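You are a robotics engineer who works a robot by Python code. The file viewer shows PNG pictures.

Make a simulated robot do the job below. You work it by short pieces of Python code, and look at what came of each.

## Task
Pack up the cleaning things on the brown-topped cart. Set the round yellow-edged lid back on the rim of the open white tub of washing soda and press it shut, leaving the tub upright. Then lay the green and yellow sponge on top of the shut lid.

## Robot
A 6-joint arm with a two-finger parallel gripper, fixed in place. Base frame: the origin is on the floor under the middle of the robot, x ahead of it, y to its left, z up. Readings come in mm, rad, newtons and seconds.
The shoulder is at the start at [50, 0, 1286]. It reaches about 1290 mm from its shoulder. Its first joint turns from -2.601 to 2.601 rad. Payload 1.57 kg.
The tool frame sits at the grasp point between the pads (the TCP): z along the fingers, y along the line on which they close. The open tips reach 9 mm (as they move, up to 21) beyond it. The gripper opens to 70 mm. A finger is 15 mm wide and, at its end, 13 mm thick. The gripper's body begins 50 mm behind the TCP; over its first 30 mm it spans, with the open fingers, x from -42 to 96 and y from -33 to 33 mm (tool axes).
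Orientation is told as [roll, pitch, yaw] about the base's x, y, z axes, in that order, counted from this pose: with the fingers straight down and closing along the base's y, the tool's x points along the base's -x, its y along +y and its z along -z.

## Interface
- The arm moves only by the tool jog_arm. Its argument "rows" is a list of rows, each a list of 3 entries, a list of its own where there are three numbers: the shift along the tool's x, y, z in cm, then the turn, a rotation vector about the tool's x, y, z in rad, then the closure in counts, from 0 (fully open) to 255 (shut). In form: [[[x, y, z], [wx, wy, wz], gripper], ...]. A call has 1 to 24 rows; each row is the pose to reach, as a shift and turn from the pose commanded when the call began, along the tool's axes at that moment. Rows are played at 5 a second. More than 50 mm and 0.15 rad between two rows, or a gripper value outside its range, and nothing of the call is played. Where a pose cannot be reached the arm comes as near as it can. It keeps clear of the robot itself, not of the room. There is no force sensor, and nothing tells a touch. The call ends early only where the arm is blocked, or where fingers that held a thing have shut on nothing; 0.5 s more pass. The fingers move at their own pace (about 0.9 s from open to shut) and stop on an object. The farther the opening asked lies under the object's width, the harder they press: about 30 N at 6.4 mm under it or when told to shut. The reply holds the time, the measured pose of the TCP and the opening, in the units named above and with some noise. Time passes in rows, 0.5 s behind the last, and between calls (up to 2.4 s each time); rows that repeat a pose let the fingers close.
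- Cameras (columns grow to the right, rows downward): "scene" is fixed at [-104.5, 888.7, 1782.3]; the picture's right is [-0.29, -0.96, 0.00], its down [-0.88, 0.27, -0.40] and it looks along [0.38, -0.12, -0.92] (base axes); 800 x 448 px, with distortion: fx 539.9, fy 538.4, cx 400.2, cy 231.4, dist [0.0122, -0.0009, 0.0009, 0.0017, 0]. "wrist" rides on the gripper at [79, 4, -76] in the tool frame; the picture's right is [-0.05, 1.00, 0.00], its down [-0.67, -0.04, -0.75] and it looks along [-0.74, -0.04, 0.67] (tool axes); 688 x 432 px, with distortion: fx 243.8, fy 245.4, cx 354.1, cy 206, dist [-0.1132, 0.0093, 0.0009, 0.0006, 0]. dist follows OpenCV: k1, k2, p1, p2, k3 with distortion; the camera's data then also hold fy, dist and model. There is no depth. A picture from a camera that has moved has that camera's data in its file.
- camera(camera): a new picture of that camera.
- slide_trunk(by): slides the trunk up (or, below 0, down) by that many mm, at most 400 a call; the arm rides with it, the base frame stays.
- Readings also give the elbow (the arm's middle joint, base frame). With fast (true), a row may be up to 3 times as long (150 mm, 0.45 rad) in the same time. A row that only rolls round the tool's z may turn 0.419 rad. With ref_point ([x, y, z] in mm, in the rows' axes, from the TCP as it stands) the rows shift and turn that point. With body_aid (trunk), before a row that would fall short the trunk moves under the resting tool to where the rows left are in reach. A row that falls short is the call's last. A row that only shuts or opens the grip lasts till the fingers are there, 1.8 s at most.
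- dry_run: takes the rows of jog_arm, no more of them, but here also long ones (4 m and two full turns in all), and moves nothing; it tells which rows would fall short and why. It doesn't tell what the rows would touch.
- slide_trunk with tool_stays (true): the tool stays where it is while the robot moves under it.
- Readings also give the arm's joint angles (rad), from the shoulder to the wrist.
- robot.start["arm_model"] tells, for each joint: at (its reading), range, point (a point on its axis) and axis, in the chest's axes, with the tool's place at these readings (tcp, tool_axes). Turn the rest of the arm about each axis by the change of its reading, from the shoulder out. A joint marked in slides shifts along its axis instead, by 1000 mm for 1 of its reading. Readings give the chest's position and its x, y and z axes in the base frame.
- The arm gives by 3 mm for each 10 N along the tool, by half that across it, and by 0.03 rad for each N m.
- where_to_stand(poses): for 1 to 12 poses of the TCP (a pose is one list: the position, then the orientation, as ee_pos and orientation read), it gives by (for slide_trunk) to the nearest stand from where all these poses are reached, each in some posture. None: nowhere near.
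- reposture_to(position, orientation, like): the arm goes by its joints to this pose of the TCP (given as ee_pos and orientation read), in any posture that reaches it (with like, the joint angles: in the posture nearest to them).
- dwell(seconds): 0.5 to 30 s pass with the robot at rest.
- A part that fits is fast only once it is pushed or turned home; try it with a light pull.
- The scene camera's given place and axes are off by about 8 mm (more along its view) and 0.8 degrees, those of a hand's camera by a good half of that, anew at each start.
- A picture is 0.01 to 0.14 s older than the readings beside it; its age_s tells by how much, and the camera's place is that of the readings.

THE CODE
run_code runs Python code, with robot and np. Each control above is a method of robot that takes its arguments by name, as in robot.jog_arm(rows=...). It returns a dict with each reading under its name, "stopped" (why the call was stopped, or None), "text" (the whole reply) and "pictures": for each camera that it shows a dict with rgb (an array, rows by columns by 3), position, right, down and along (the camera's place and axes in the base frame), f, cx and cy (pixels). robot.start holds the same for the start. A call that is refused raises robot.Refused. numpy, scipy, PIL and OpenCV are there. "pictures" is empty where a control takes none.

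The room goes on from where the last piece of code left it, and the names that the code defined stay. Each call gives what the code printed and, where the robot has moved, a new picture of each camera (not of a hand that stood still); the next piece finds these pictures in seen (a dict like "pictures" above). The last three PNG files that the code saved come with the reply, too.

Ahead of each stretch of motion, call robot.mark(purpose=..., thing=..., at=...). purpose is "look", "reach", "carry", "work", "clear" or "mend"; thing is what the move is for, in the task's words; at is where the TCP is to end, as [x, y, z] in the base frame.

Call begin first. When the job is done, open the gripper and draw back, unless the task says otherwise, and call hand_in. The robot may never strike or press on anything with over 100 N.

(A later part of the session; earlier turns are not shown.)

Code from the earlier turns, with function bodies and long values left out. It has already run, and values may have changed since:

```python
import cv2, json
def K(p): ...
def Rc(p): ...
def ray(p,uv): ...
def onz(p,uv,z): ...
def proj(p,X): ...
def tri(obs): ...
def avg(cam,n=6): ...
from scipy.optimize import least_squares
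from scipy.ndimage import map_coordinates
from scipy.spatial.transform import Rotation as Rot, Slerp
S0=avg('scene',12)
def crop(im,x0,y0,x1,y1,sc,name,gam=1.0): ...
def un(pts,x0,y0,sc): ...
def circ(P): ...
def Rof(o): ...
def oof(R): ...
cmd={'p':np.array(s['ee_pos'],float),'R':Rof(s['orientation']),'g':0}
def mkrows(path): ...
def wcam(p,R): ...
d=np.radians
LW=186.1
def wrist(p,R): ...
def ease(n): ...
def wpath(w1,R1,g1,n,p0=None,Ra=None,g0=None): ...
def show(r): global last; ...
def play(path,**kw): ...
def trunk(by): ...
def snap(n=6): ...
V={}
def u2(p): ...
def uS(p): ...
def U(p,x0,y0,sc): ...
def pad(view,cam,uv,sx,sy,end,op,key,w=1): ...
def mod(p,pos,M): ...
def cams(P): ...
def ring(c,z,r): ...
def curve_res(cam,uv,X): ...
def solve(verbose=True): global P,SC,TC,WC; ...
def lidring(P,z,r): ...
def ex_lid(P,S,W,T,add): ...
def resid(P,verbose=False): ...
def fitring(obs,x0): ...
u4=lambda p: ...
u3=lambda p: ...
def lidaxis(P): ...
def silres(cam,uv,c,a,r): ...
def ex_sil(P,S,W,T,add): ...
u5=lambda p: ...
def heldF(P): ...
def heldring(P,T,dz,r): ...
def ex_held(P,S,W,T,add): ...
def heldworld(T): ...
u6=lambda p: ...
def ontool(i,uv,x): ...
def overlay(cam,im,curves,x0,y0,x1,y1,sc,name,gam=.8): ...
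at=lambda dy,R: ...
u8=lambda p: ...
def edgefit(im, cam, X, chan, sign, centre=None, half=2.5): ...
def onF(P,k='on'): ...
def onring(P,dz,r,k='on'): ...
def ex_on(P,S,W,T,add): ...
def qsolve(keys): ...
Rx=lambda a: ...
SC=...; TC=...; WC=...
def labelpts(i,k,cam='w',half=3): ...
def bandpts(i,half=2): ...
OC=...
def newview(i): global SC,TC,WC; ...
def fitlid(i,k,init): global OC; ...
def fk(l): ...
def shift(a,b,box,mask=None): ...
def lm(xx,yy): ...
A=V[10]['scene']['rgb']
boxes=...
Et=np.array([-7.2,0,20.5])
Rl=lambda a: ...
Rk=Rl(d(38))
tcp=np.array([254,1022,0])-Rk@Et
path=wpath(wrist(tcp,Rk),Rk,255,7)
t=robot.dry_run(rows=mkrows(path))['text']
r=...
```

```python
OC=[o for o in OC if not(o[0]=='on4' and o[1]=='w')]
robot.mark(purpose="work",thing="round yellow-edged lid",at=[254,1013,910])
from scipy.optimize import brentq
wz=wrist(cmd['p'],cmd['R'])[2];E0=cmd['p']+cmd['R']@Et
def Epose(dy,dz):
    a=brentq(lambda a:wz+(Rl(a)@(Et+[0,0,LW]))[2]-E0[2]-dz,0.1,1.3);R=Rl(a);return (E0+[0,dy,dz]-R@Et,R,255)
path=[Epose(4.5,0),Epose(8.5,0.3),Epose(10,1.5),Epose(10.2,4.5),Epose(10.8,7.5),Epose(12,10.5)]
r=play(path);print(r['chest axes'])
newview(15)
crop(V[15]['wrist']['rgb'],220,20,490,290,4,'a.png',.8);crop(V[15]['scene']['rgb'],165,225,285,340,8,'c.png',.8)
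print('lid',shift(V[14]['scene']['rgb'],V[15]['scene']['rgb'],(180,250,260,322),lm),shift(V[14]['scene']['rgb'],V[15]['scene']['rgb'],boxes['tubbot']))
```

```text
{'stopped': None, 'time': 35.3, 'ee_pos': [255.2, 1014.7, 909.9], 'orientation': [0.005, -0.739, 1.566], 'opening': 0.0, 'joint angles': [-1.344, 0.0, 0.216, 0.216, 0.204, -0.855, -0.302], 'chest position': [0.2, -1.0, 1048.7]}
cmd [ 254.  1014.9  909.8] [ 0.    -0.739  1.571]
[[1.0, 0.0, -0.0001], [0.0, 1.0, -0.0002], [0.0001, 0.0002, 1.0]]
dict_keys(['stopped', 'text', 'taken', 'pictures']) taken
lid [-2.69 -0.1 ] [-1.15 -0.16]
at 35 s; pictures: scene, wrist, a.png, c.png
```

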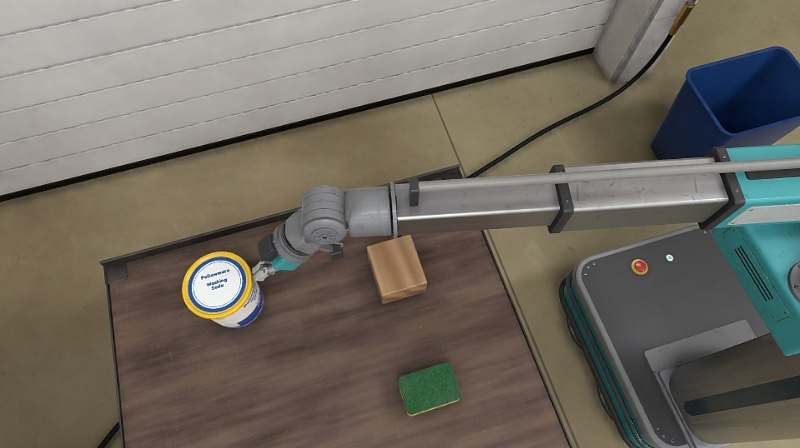

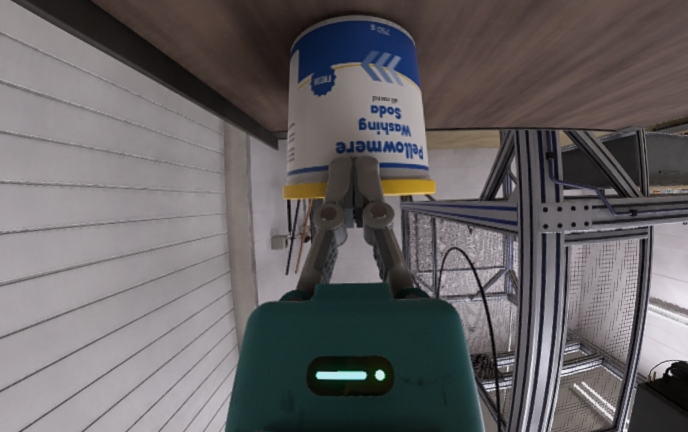

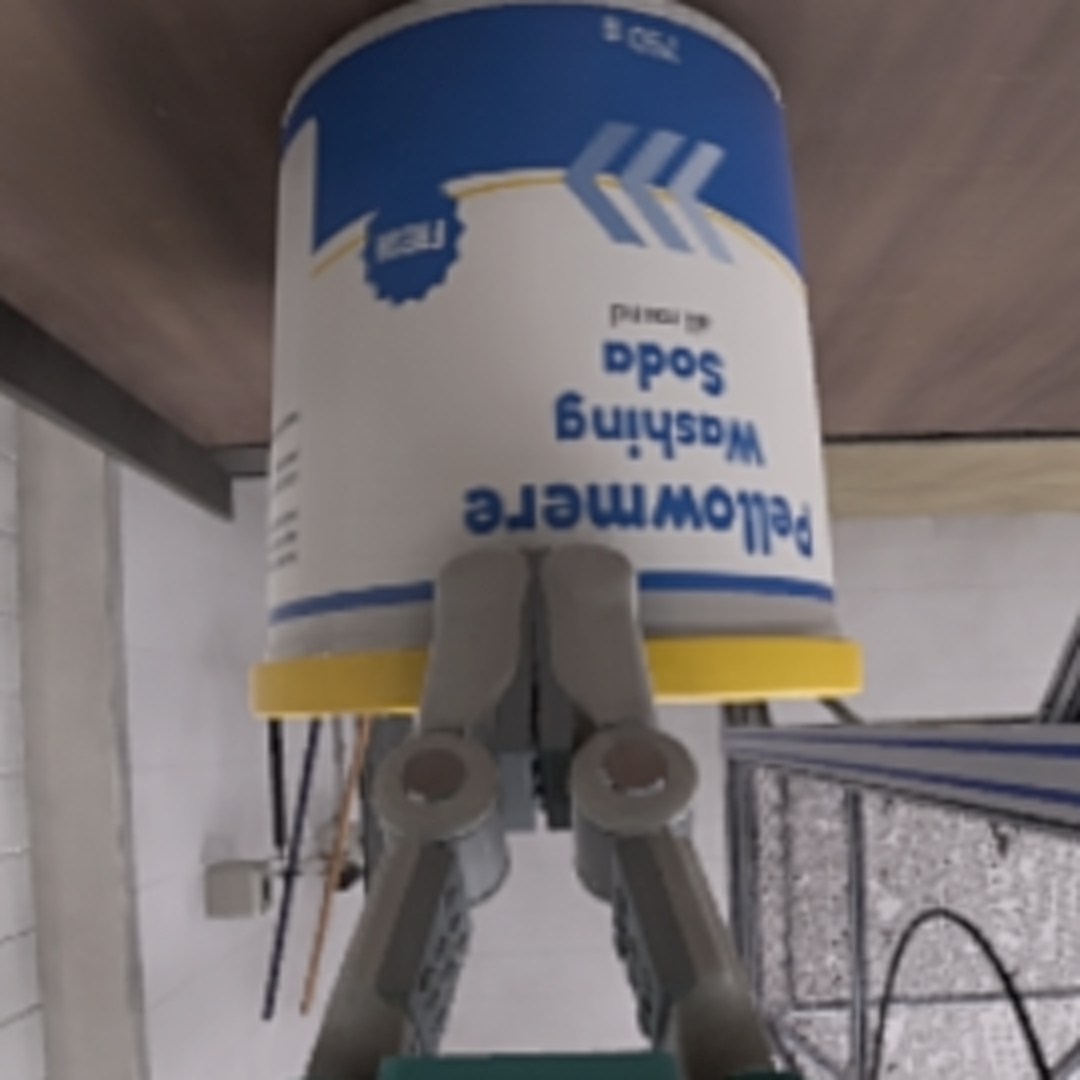

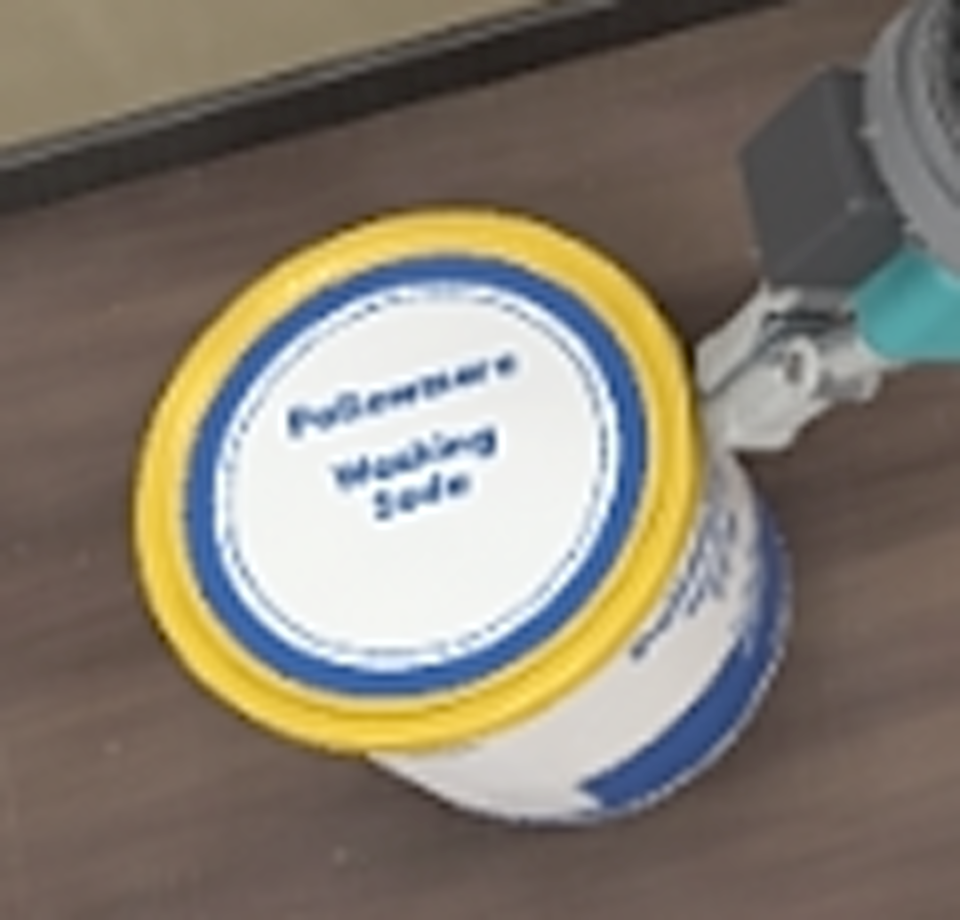

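```python
qsolve(['zcart [','ds','dw'])
im=S0['rgb']
crop(im,390,352,470,424,13,'a.png',.8)
def lineedge(im,a,b,chan,sign,n=12,half=2.5):
    a=np.array(a,float);b=np.array(b,float);tt=(b-a)/np.linalg.norm(b-a);nn=np.array([tt[1],-tt[0]]);f=im.astype(float)@np.array(chan,float);t=np.arange(-half,half+.01,.05);out=[]
    for u in np.linspace(0,1,n):
        q=a+(b-a)*u;v=map_coordinates(f,[q[1]+t*nn[1],q[0]+t*nn[0]],order=3);out.append(q+t[(sign*np.gradient(v)).argmax()]*nn)
    return np.array(out)
uc=lambda p:U(p,370,335,8)
edges={'far':(uc((280,320)),uc((580,220))),'right':(uc((652,255)),uc((722,455))),'near':(uc((680,520)),uc((370,625))),'left':(uc((290,590)),uc((235,400)))}
ED={k:lineedge(im,*v,[1,-1,0] if k in('far','right') else [1,0,0],1) for k,v in edges.items()}
for z in [822,827,832]:
    print(z)
    for k in ED:
        X=onz(SC,ED[k],z);u,_,vt=np.linalg.svd(X-X.mean(0));print(k,X.mean(0).round(1),np.degrees(np.arctan2(vt[0][1],vt[0][0])).round(1))
print(onz(SC,[uc((370,645)),uc((680,540))],797))
```

```text
pads [ 1.1  0.6 -0.7 -1.  -0.1 -0.  -0.1  0.2  0.5  0.3  0.6 -0.5  0.9 -0.8  0.2  0.6  0.8  0.2 -0.  -0.5 -1.2  0.1  0.5  0.6 -0.1  0.1  0.1 -0.6 -0.1 -0.6 -0.3  0.3  0.6 -0.4  0.2  0.1 -0.3  0.5 -0.7
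ds [-0.1  4.7 15.4  3.2  7.8  3.5]
dw [ 4.5 -1.6 -2.8 -9.4 -1.9  5.5]
zcart [797.3] +- [0.5]
ds [-0.1  4.7 15.4  3.2  7.8  3.5] +- [1.8 1.8 1.3 2.  1.9 1.1]
dw [ 4.5 -1.6 -2.8 -9.4 -1.9  5.5] +- [0.3 0.2 0.5 1.2 1.2 1.1]
822
far [ 32.  798.7 822. ] -90.0
right [ -0.5 752.1 822. ] 179.8
near [-32.8 799.4 822. ] 89.7
left [ -1.1 847.  822. ] -0.3
827
far [ 31.3 799.1 827. ] -90.0
right [ -1.1 752.9 827. ] 179.8
near [-33.1 799.8 827. ] 89.7
left [ -1.6 847.2 827. ] -0.3
832
far [ 30.6 799.6 832. ] -90.0
right [ -1.6 753.6 832. ] 179.8
near [-33.5 800.3 832. ] 89.7
left [ -2.2 847.4 832. ] -0.3
[[-34.54006294 833.35241747 797.        ]
 [-33.94268086 763.10571807 797.        ]]
at 35 s; pictures: a.png
```

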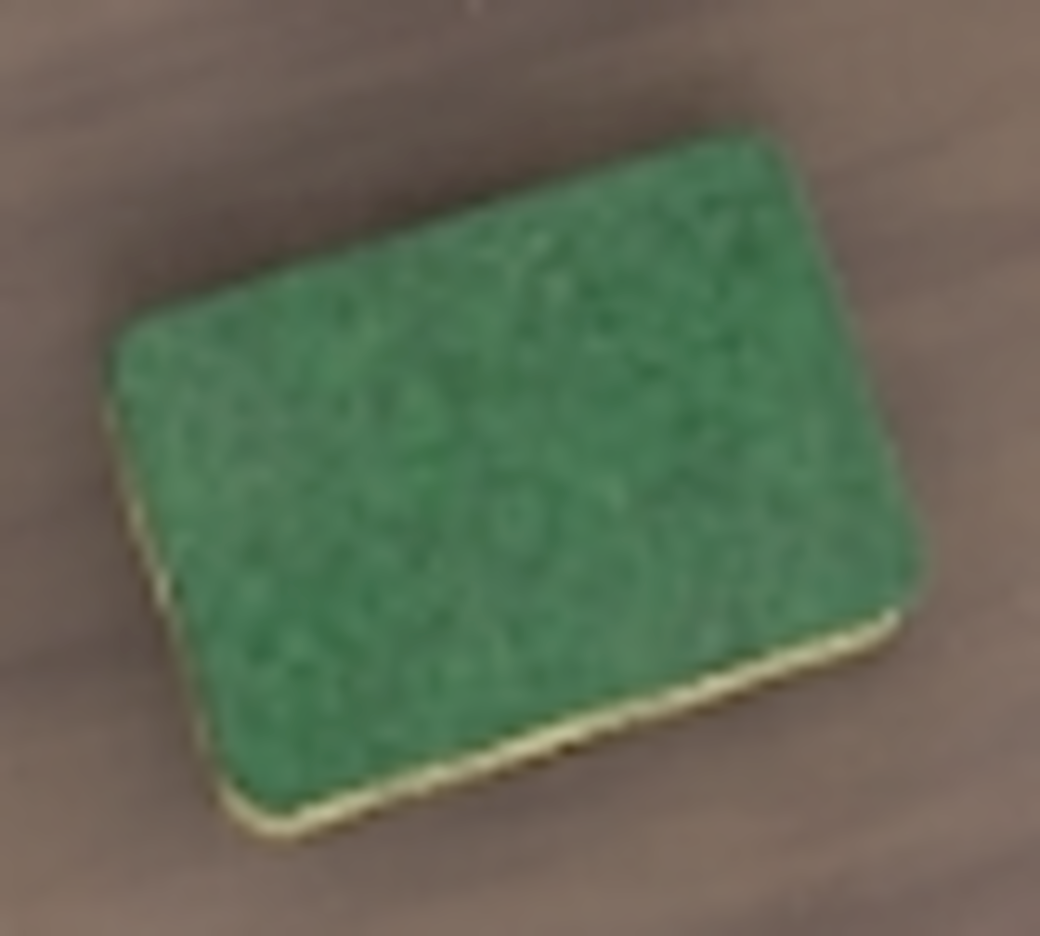

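```python
robot.mark(purpose="reach",thing="green and yellow sponge",at=[-1,797,816])
path=[Epose(10.8,7.5),Epose(10,4.5),Epose(8.5,1.5),Epose(4,0),Epose(-6,0)]
Rs=Rl(d(6))
p2=wpath(wrist([-1,797,0],Rs),Rs,0,12,p0=path[-1][0],Ra=path[-1][1],g0=255)
p2=[(p,R,max(0,255-30*(i+1))) for i,(p,R,g) in enumerate(p2)]
path+=p2;print(np.array([p for p,_,_ in path]).round())
t=robot.dry_run(rows=mkrows(path))['text'];print(t)
if t.startswith('every'):
    r=play(path);newview(16)
    crop(V[16]['wrist']['rgb'],200,0,520,270,3,'a.png',.8);crop(V[16]['scene']['rgb'],165,225,285,340,8,'c.png',.8)
    print('lid',shift(V[14]['scene']['rgb'],V[16]['scene']['rgb'],(180,250,260,322),lm),shift(V[14]['scene']['rgb'],V[16]['scene']['rgb'],boxes['tubbot']))
```

```text
[[ 254. 1014.  907.]
 [ 254. 1013.  905.]
 [ 254. 1012.  902.]
 [ 254. 1008.  901.]
 [ 254.  998.  901.]
 [ 241.  988.  897.]
 [ 223.  975.  893.]
 [ 202.  959.  889.]
 [ 178.  941.  884.]
 [ 153.  921.  879.]
 [ 126.  900.  875.]
 [ 100.  879.  871.]
 [  75.  859.  868.]
 [  51.  839.  866.]
 [  30.  822.  864.]
 [  12.  808.  863.]
 [  -1.  797.  862.]]
every row is in reach
{'stopped': None, 'time': 39.2, 'ee_pos': [-2.2, 797.6, 862.4], 'orientation': [0.002, -0.11, 1.564], 'opening': 69.8, 'joint angles': [-1.637, 0.0, 0.148, 0.148, -0.007, -1.463, 0.073], 'chest position': [0.1, -1.2, 1048.5]}
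cmd [ -1.  797.  862.2] [ 0.    -0.105  1.571]
dict_keys(['stopped', 'text', 'taken', 'pictures']) taken
lid [-1.72  0.38] [-1.41  0.2 ]
at 39 s; pictures: scene, wrist, a.png, c.png
```

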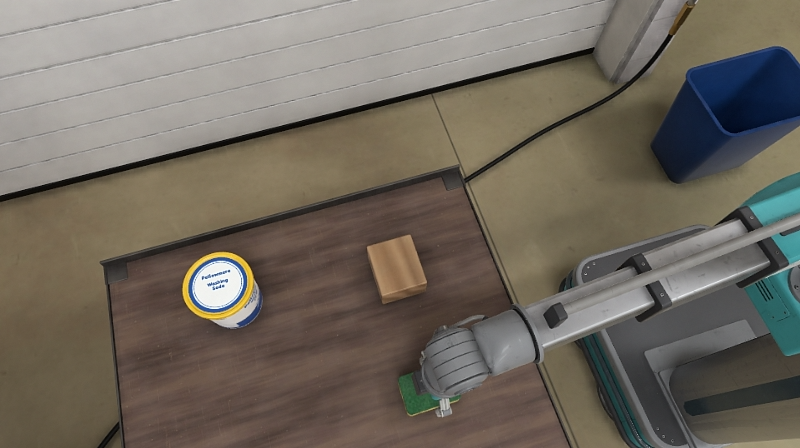

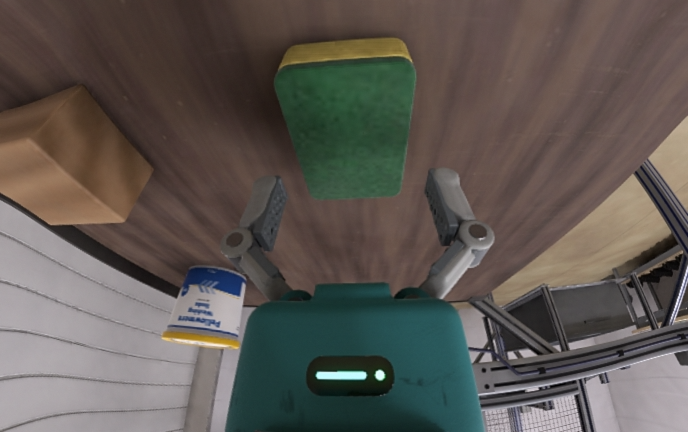

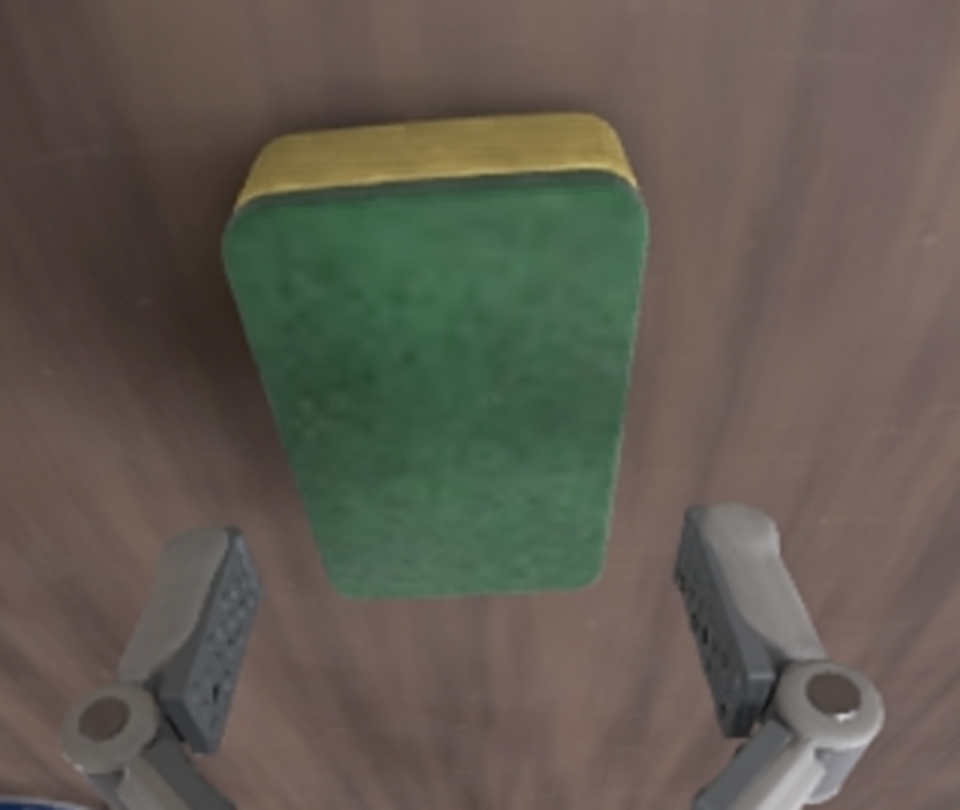

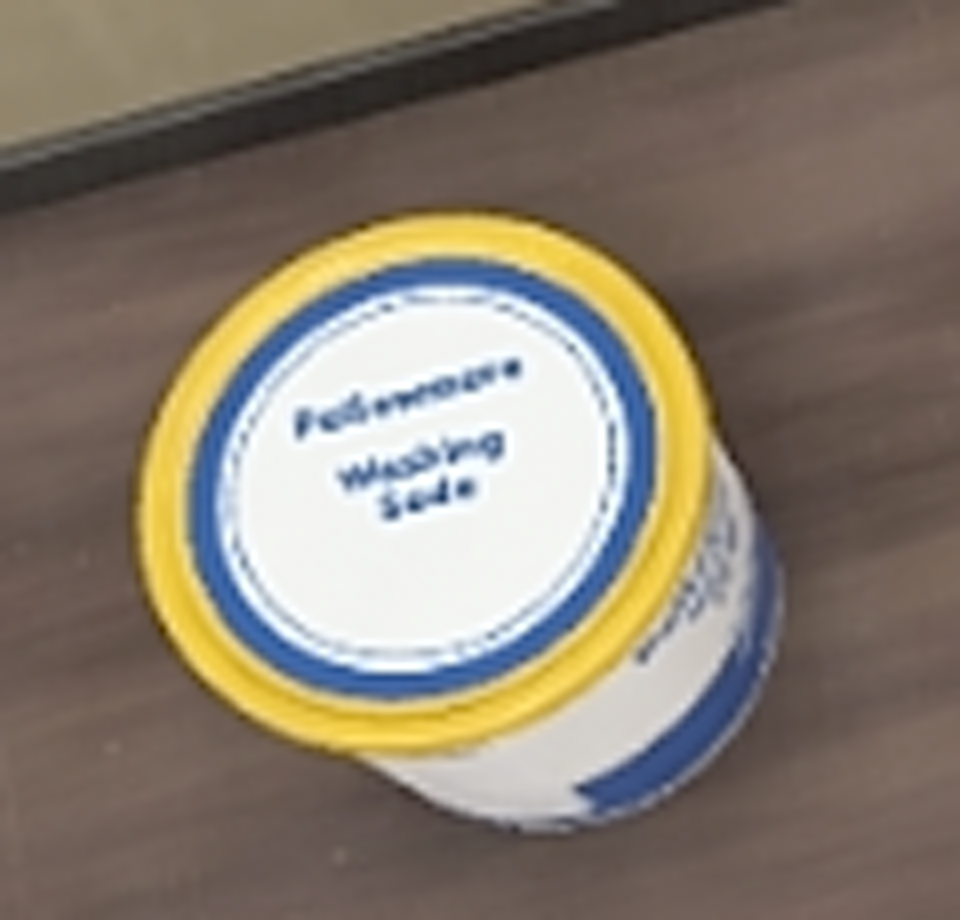

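```python
u16=lambda p:U(p,200,0,3)
im=V[16]['wrist']['rgb']
ed={'L':(u16((235,290)),u16((322,565)),-1),'R':(u16((645,260)),u16((607,555)),1),'F':(u16((370,598)),u16((570,590)),-1)}
for z in [824,827,830,833]:
    o={k:onz(WC[16],lineedge(im,a,b,[1,-1,0],sg),z) for k,(a,b,sg) in ed.items()}
    print(z,'L',o['L'][[0,5,11],0].round(1),'R',o['R'][[0,5,11],0].round(1),'mid',((o['L'][:,0]+o['R'][:,0])/2).mean().round(1),'F',o['F'][:,1].mean().round(1),'N',onz(WC[16],[u16((430,193))],z).round(1))
print(onz(WC[16],[u16((430,120))],797.3),TC[16][0])
# tub pose during the pull, from features on its wall
f14=un([(426,291),(610,105),(665,125),(570,233),(457,243),(339,185),(385,268),(415,347),(700,400),(615,405),(570,452),(790,560),(718,307)],220,30,4)
g14=cv2.cvtColor(V[14]['wrist']['rgb'],cv2.COLOR_RGB2GRAY);g15=cv2.cvtColor(V[15]['wrist']['rgb'],cv2.COLOR_RGB2GRAY)
f15=un([(411,243),(611,28),(670,48),(568,177),(443,183),(316,120),(366,213),(400,302),(708,368),(616,368),(570,420),(800,520),(728,260)],220,20,4)
f15=cv2.calcOpticalFlowPyrLK(g14,g15,f14.astype(np.float32),f15.astype(np.float32),winSize=(9,9),maxLevel=0,flags=cv2.OPTFLOW_USE_INITIAL_FLOW)[0]
def ontub(cam,uv):
    out=[]
    for dd in ray(cam,uv):
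        f=lambda t:np.linalg.norm((cam['position']+t*dd)[:2]-P['tub'])-np.interp((cam['position']+t*dd)[2],[797,891],[49,53.5])
        ts=np.arange(80,260,.05);out.append(cam['position']+dd*ts[np.argmax([f(t)<0 for t in ts])])
    return np.array(out)
X=ontub(WC[14],f14);b0=np.r_[P['tub'],797.3];lc3=np.array([[254,1087.3,905.5]])
mv=lambda x,X:Rot.from_rotvec(x[3:]/100).apply(X-b0)+b0+x[:3]
o=least_squares(lambda x:np.r_[(proj(WC[15],mv(x,X))-f15).ravel(),3*((proj(SC,mv(x,lc3))-proj(SC,lc3))[0]-[-2.69,-.1])],np.ones(6)*.1);print(o.x.round(2),o.fun.round(1))
print('near lid edge moved',mv(o.x,np.array([[254,1029.5,897.]]))-[254,1029.5,897])
def gap(g,col,r0):
    t=np.arange(r0-4,r0+22,.05);v=np.mean([map_coordinates(g[:,:,0].astype(float)-g[:,:,2],[t,np.full_like(t,c)],order=3) for c in range(col-2,col+3)],axis=0);gr=np.gradient(v)
    a=t[:180][gr[:180].argmax()];b=t[200:][gr[200:].argmax()];return round(a,1),round(b,1),round(b-a,1)
for c,r14,r15 in [(320,185,170),(392,183,168)]: print(gap(V[14]['wrist']['rgb'],c,r14),gap(V[15]['wrist']['rgb'],c,r15))
```

```text
824 L [32.9 32.6 32.7] R [-33.  -32.9 -33. ] mid -0.1 F 851.2 N [[ -0.5 754.2 824. ]]
827 L [31.7 31.5 31.6] R [-32.3 -32.2 -32.3] mid -0.3 F 847.2 N [[ -0.7 752.9 827. ]]
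830 L [30.6 30.4 30.5] R [-31.6 -31.5 -31.6] mid -0.5 F 843.2 N [[ -0.9 751.5 830. ]]
833 L [29.5 29.3 29.4] R [-30.8 -30.8 -30.9] mid -0.7 F 839.2 N [[ -1.  750.2 833. ]]
[[ -0.0112742  753.33537264 797.3       ]] [ -2.2 797.6 862.4]
[-0.3  -0.05  1.7  -3.49  0.78 -0.66] [-0.4 -0.1  0.2 -0.1 -0.2 -0.1  0.3  0.4  0.4 -0.1 -0.1  0.2 -0.2 -0.1  0.3 -0.1 -0.2  0.   0.   0.  -0.1 -0.1 -0.4  0.  -0.   0.3  0.3  0.4]
near lid edge moved [[0.11616988 3.45791139 3.63570981]]
(np.float64(185.8), np.float64(196.2), np.float64(10.4)) (np.float64(170.5), np.float64(182.2), np.float64(11.7))
(np.float64(182.5), np.float64(193.3), np.float64(10.9)) (np.float64(167.2), np.float64(179.1), np.float64(11.9))
at 39 s; pictures: none, as the robot has not moved
```

```python
r=play([(cmd['p']+[1.8,0,0],cmd['R'],0)])
r=trunk(-46.5)
if not r['stopped'] and abs(r['ee_pos'][2]-cmd['p'][2])<3:
    r=play([(cmd['p'],cmd['R'],45)])
newview(17)
crop(V[17]['wrist']['rgb'],200,30,520,300,3,'a.png',.8);
```

```text
{'stopped': None, 'time': 39.6, 'ee_pos': [-0.2, 798.0, 862.8], 'orientation': [0.002, -0.108, 1.564], 'opening': 69.8, 'joint angles': [-1.634, 0.0, 0.15, 0.15, -0.005, -1.463, 0.07], 'chest position': [0.0, 0.2, 1047.9]}
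cmd [  0.8 797.  862.2] [ 0.    -0.105  1.571]
{'stopped': None, 'time': 40.8, 'ee_pos': [0.1, 797.4, 816.1], 'orientation': [0.002, -0.108, 1.564], 'opening': 69.8, 'joint angles': [-1.634, 0.0, 0.15, 0.15, -0.005, -1.463, 0.07], 'chest position': [-0.0, -0.3, 1001.3]}
cmd [  0.8 797.  815.7] [ 0.    -0.105  1.571]
{'stopped': None, 'time': 41.5, 'ee_pos': [0.1, 797.2, 816.4], 'orientation': [0.002, -0.11, 1.564], 'opening': 58.0, 'joint angles': [-1.634, 0.0, 0.15, 0.15, -0.005, -1.463, 0.07], 'chest position': [-0.0, -0.6, 1001.4]}
cmd [  0.8 797.  815.7] [ 0.    -0.105  1.571]
dict_keys(['stopped', 'text', 'taken', 'pictures']) taken
at 42 s; pictures: scene, wrist, a.png
```

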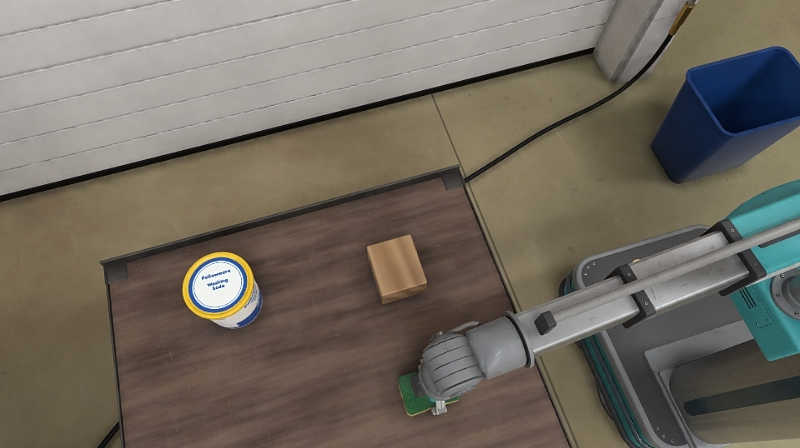

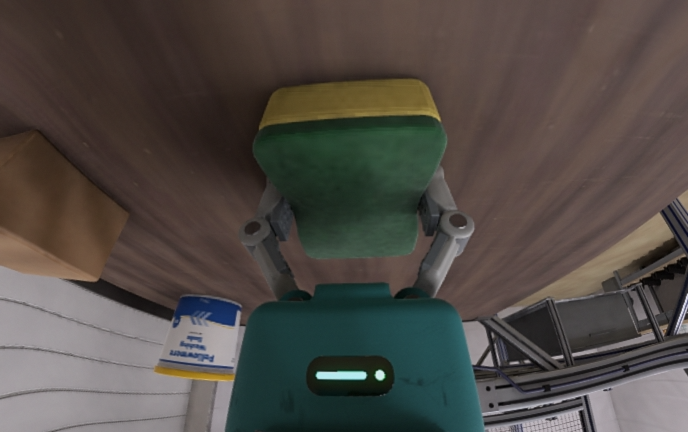

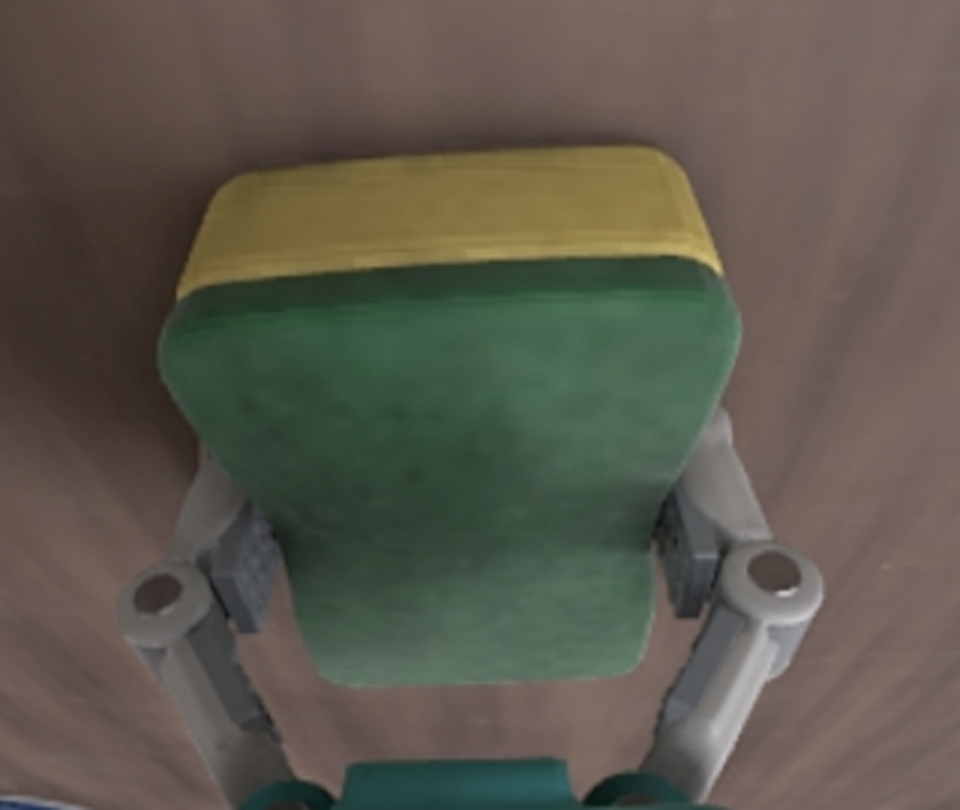

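```python
robot.mark(purpose="carry",thing="green and yellow sponge",at=[254,1087,927])
r=trunk(130)
newview(18)
print(shift(V[17]['wrist']['rgb'],V[18]['wrist']['rgb'],(280,105,420,200)))
P['on5']=np.array([254,1090.3,907.3,0,0])
X=onring(P,-1.9,48.3,'on5')[::6];print(circ(onz(SC,edgefit(V[18]['scene']['rgb'],SC,X,[.5,.5,0],1,half=1.5),905.4)))
```

```text
{'stopped': None, 'time': 43.6, 'ee_pos': [-0.9, 798.2, 947.2], 'orientation': [0.006, -0.106, 1.563], 'opening': 55.7, 'joint angles': [-1.634, 0.0, 0.15, 0.15, -0.003, -1.464, 0.07], 'chest position': [0.5, 1.1, 1131.4]}
cmd [  0.8 797.  945.7] [ 0.    -0.105  1.571]
dict_keys(['stopped', 'text', 'taken', 'pictures']) taken
[-0.61 -7.82]
(array([ 253.96763279, 1090.5453472 ]), np.float64(48.41486948504938), np.float64(0.23584137549965156))
at 44 s; pictures: scene, wrist
```

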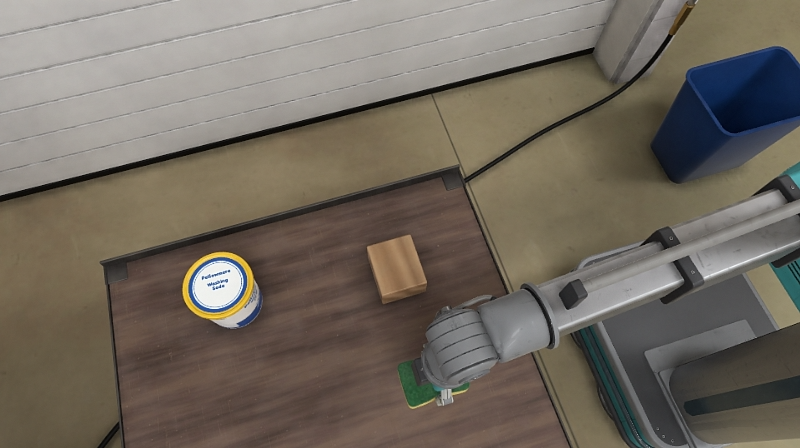

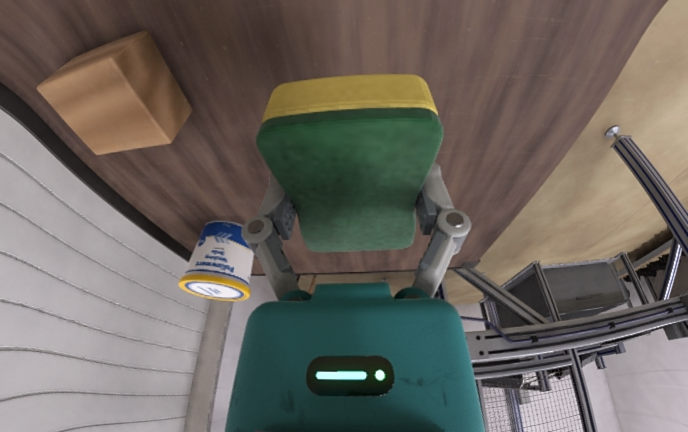

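```python
path=wpath(wrist([255,1087.3,0],Rs),Rs,48,12)
t=robot.dry_run(rows=mkrows(path))['text'];print(t)
if t.startswith('every'):
    r=play(path);newview(19)
    print(shift(V[18]['wrist']['rgb'],V[19]['wrist']['rgb'],(280,95,420,200)))
    crop(V[19]['wrist']['rgb'],200,10,520,280,3,'a.png',.8)
    def spz(i):
        im=V[i]['wrist']['rgb'].astype(float);v=(im[:,345:355,0]).mean(1);a=90+np.diff(v)[90:140].argmin()+.5
        g=(im[:,352:362,1]-im[:,352:362,0]).mean(1);b=235+np.diff(g)[235:270].argmin()+.5
        return a,b
    a,b=spz(17);yn=onz(WC[17],[(350,a)],821)[0,1];yf=onz(WC[17],[(357,b)],827)[0,1];print(a,b,yn,yf)
    a,b=spz(19)
    for dz in [122,124,126,128,130]:
        n=onz(WC[19],[(350,a)],821+dz)[0];f=onz(WC[19],[(357,b)],827+dz)[0];print(dz,a,b,(n[1]-TC[19][0][1]).round(1),(f[1]-TC[19][0][1]).round(1),(f[1]-n[1]).round(1))
```

```text
every row is in reach
{'stopped': None, 'time': 46.3, 'ee_pos': [256.9, 1089.0, 946.6], 'orientation': [0.006, -0.102, 1.563], 'opening': 55.7, 'joint angles': [-1.379, 0.0, 0.305, 0.305, 0.024, -1.47, -0.187], 'chest position': [0.7, 1.3, 1131.3]}
cmd [ 255.  1087.3  945.7] [ 0.    -0.105  1.571]
dict_keys(['stopped', 'text', 'taken', 'pictures']) taken
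[-0.29 -0.3 ]
117.5 257.5 751.6759112846738 846.069617779725
122 108.5 250.5 -43.2 55.6 98.8
124 108.5 250.5 -44.5 51.4 95.9
126 108.5 250.5 -45.8 47.1 92.9
128 108.5 250.5 -47.0 42.8 89.9
130 108.5 250.5 -48.3 38.6 86.9
at 46 s; pictures: scene, wrist, a.png
```

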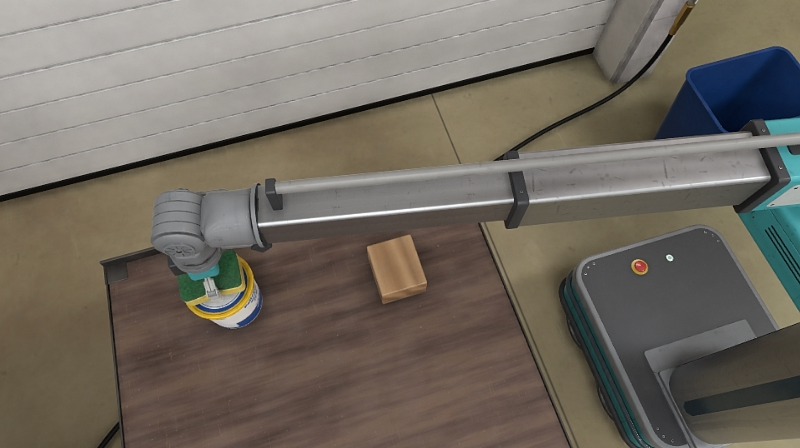

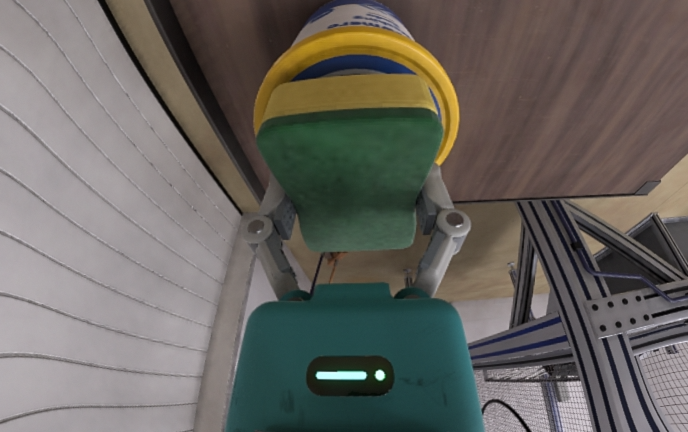

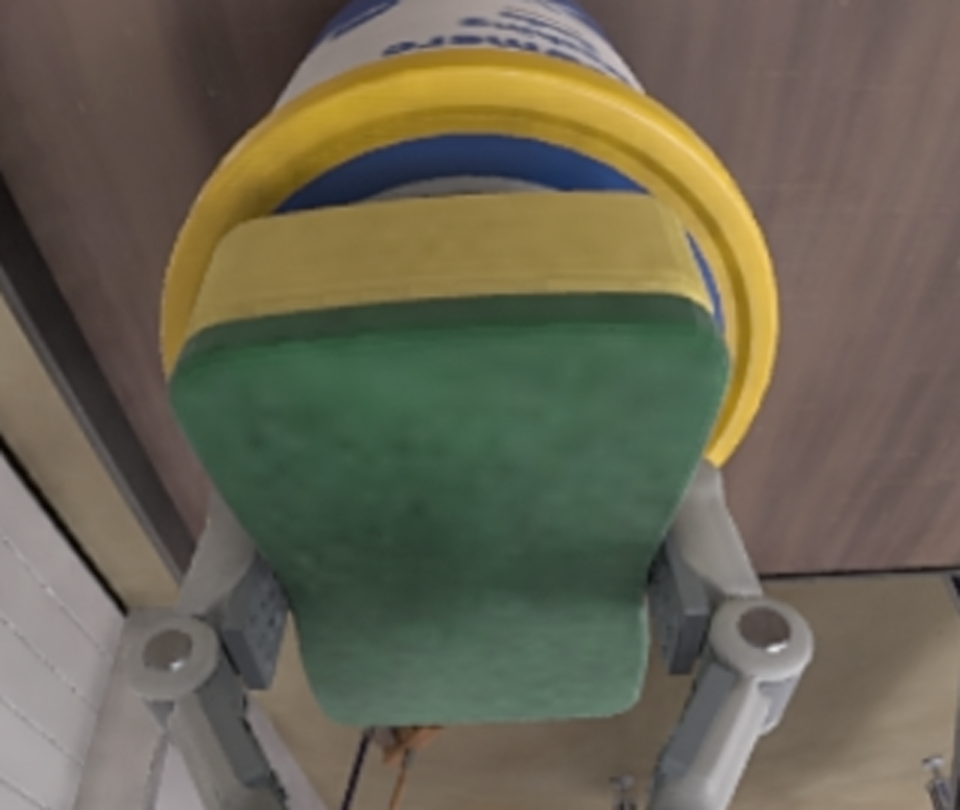

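```python
r=trunk(-15.5)
robot.mark(purpose="clear",thing="green and yellow sponge",at=[255,1087,1030])
r=play([(cmd['p'],cmd['R'],22),(cmd['p'],cmd['R'],0)]);newview(20)
crop(V[20]['wrist']['rgb'],200,10,520,280,3,'a.png',.8);
```

```text
{'stopped': None, 'time': 47.2, 'ee_pos': [255.6, 1088.3, 930.9], 'orientation': [0.004, -0.107, 1.565], 'opening': 55.8, 'joint angles': [-1.381, 0.0, 0.304, 0.304, 0.024, -1.468, -0.185], 'chest position': [1.0, 1.7, 1115.7]}
cmd [ 255.  1087.3  930.2] [ 0.    -0.105  1.571]
{'stopped': None, 'time': 48.2, 'ee_pos': [255.6, 1088.5, 930.8], 'orientation': [0.004, -0.107, 1.565], 'opening': 69.9, 'joint angles': [-1.381, 0.0, 0.304, 0.304, 0.023, -1.468, -0.185], 'chest position': [1.1, 1.8, 1115.8]}
cmd [ 255.  1087.3  930.2] [ 0.    -0.105  1.571]
dict_keys(['stopped', 'text', 'taken', 'pictures']) taken
at 48 s; pictures: scene, wrist, a.png
```

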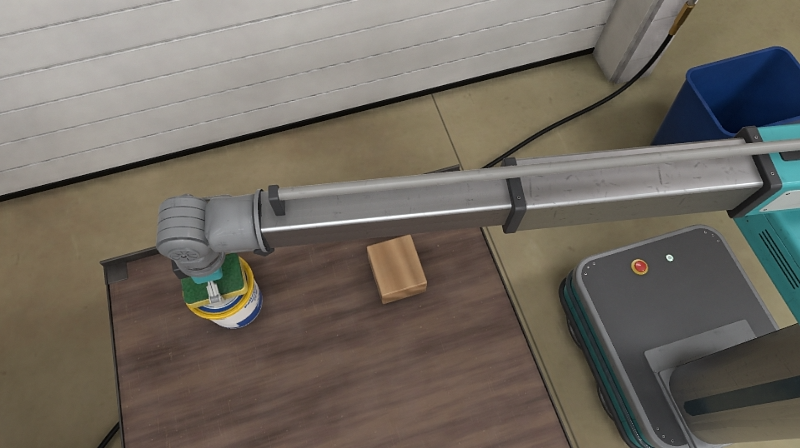

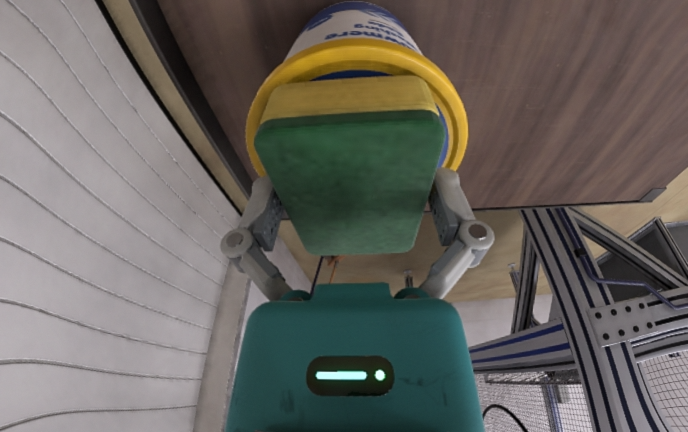

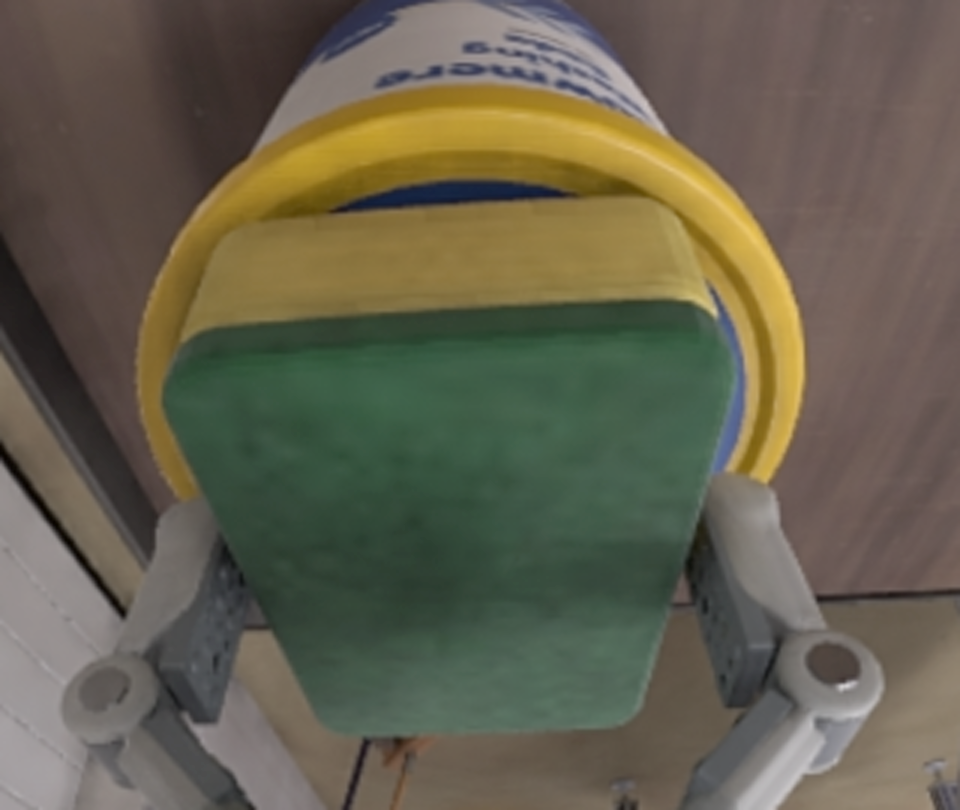

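```python
r=trunk(115);newview(21)
crop(V[21]['scene']['rgb'],160,225,280,340,8,'c.png',.8)
print('block',shift(V[9]['scene']['rgb'],V[21]['scene']['rgb'],boxes['block']),shift(S0['rgb'],V[21]['scene']['rgb'],(378,292,410,308)),'tub',shift(V[18]['scene']['rgb'],V[21]['scene']['rgb'],boxes['tubbot']),'lid',shift(V[18]['scene']['rgb'],V[21]['scene']['rgb'],(195,310,235,323)))
```

```text
{'stopped': None, 'time': 49.9, 'ee_pos': [255.1, 1089.8, 1046.8], 'orientation': [0.004, -0.107, 1.565], 'opening': 69.9, 'joint angles': [-1.381, 0.0, 0.305, 0.305, 0.023, -1.468, -0.185], 'chest position': [-0.3, -0.0, 1230.4]}
cmd [ 255.  1087.3 1045.2] [ 0.    -0.105  1.571]
dict_keys(['stopped', 'text', 'taken', 'pictures']) taken
block [0.01 0.  ] [-0.1  -0.06] tub [0. 0.] lid [-0.07  0.15]
at 50 s; pictures: scene, wrist, c.png
```

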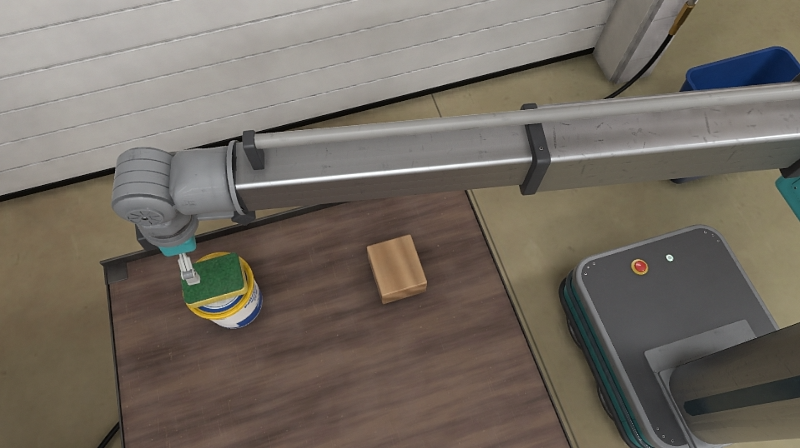

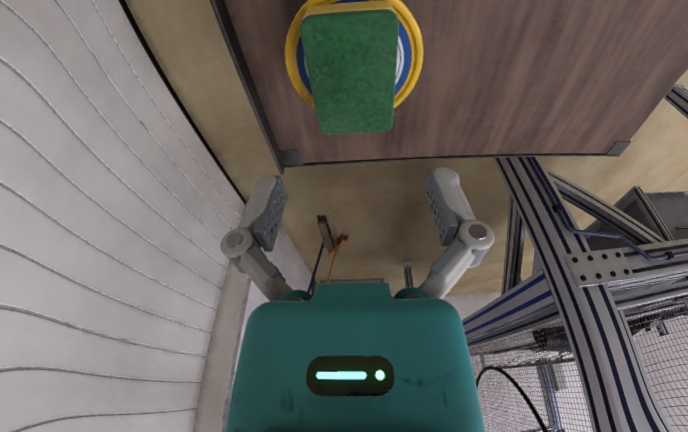

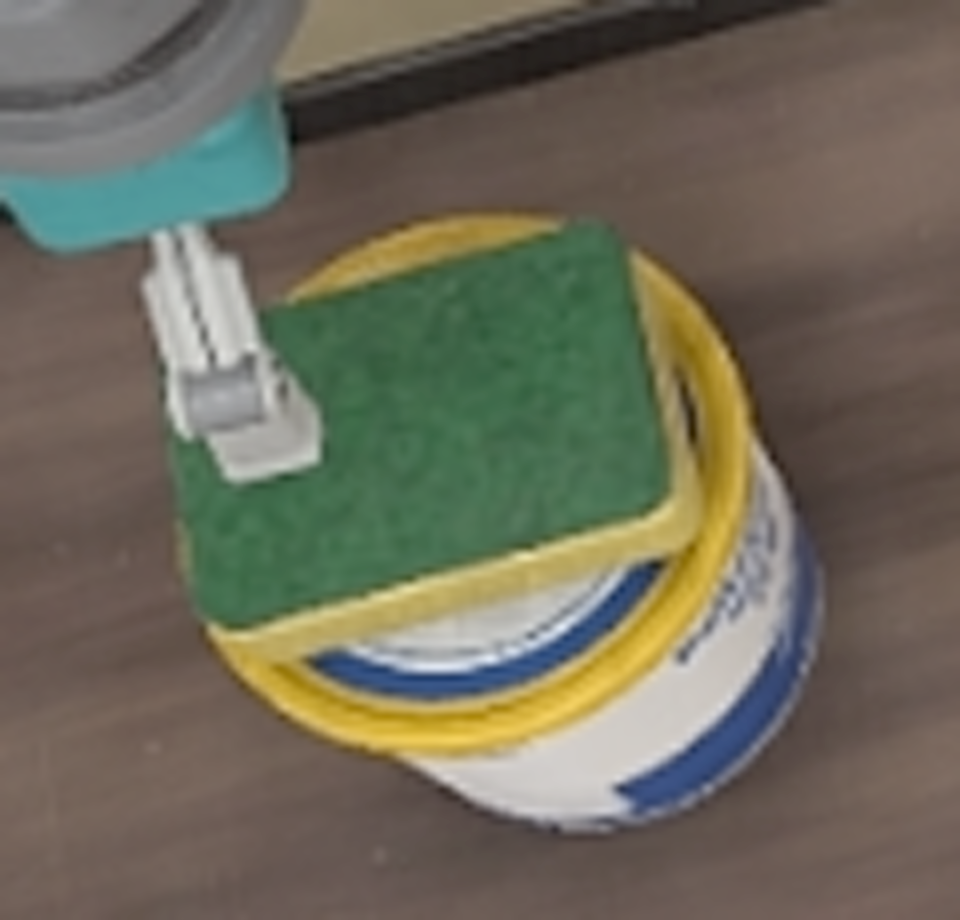

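Request:
hand_in()

```text
Handed in.
```

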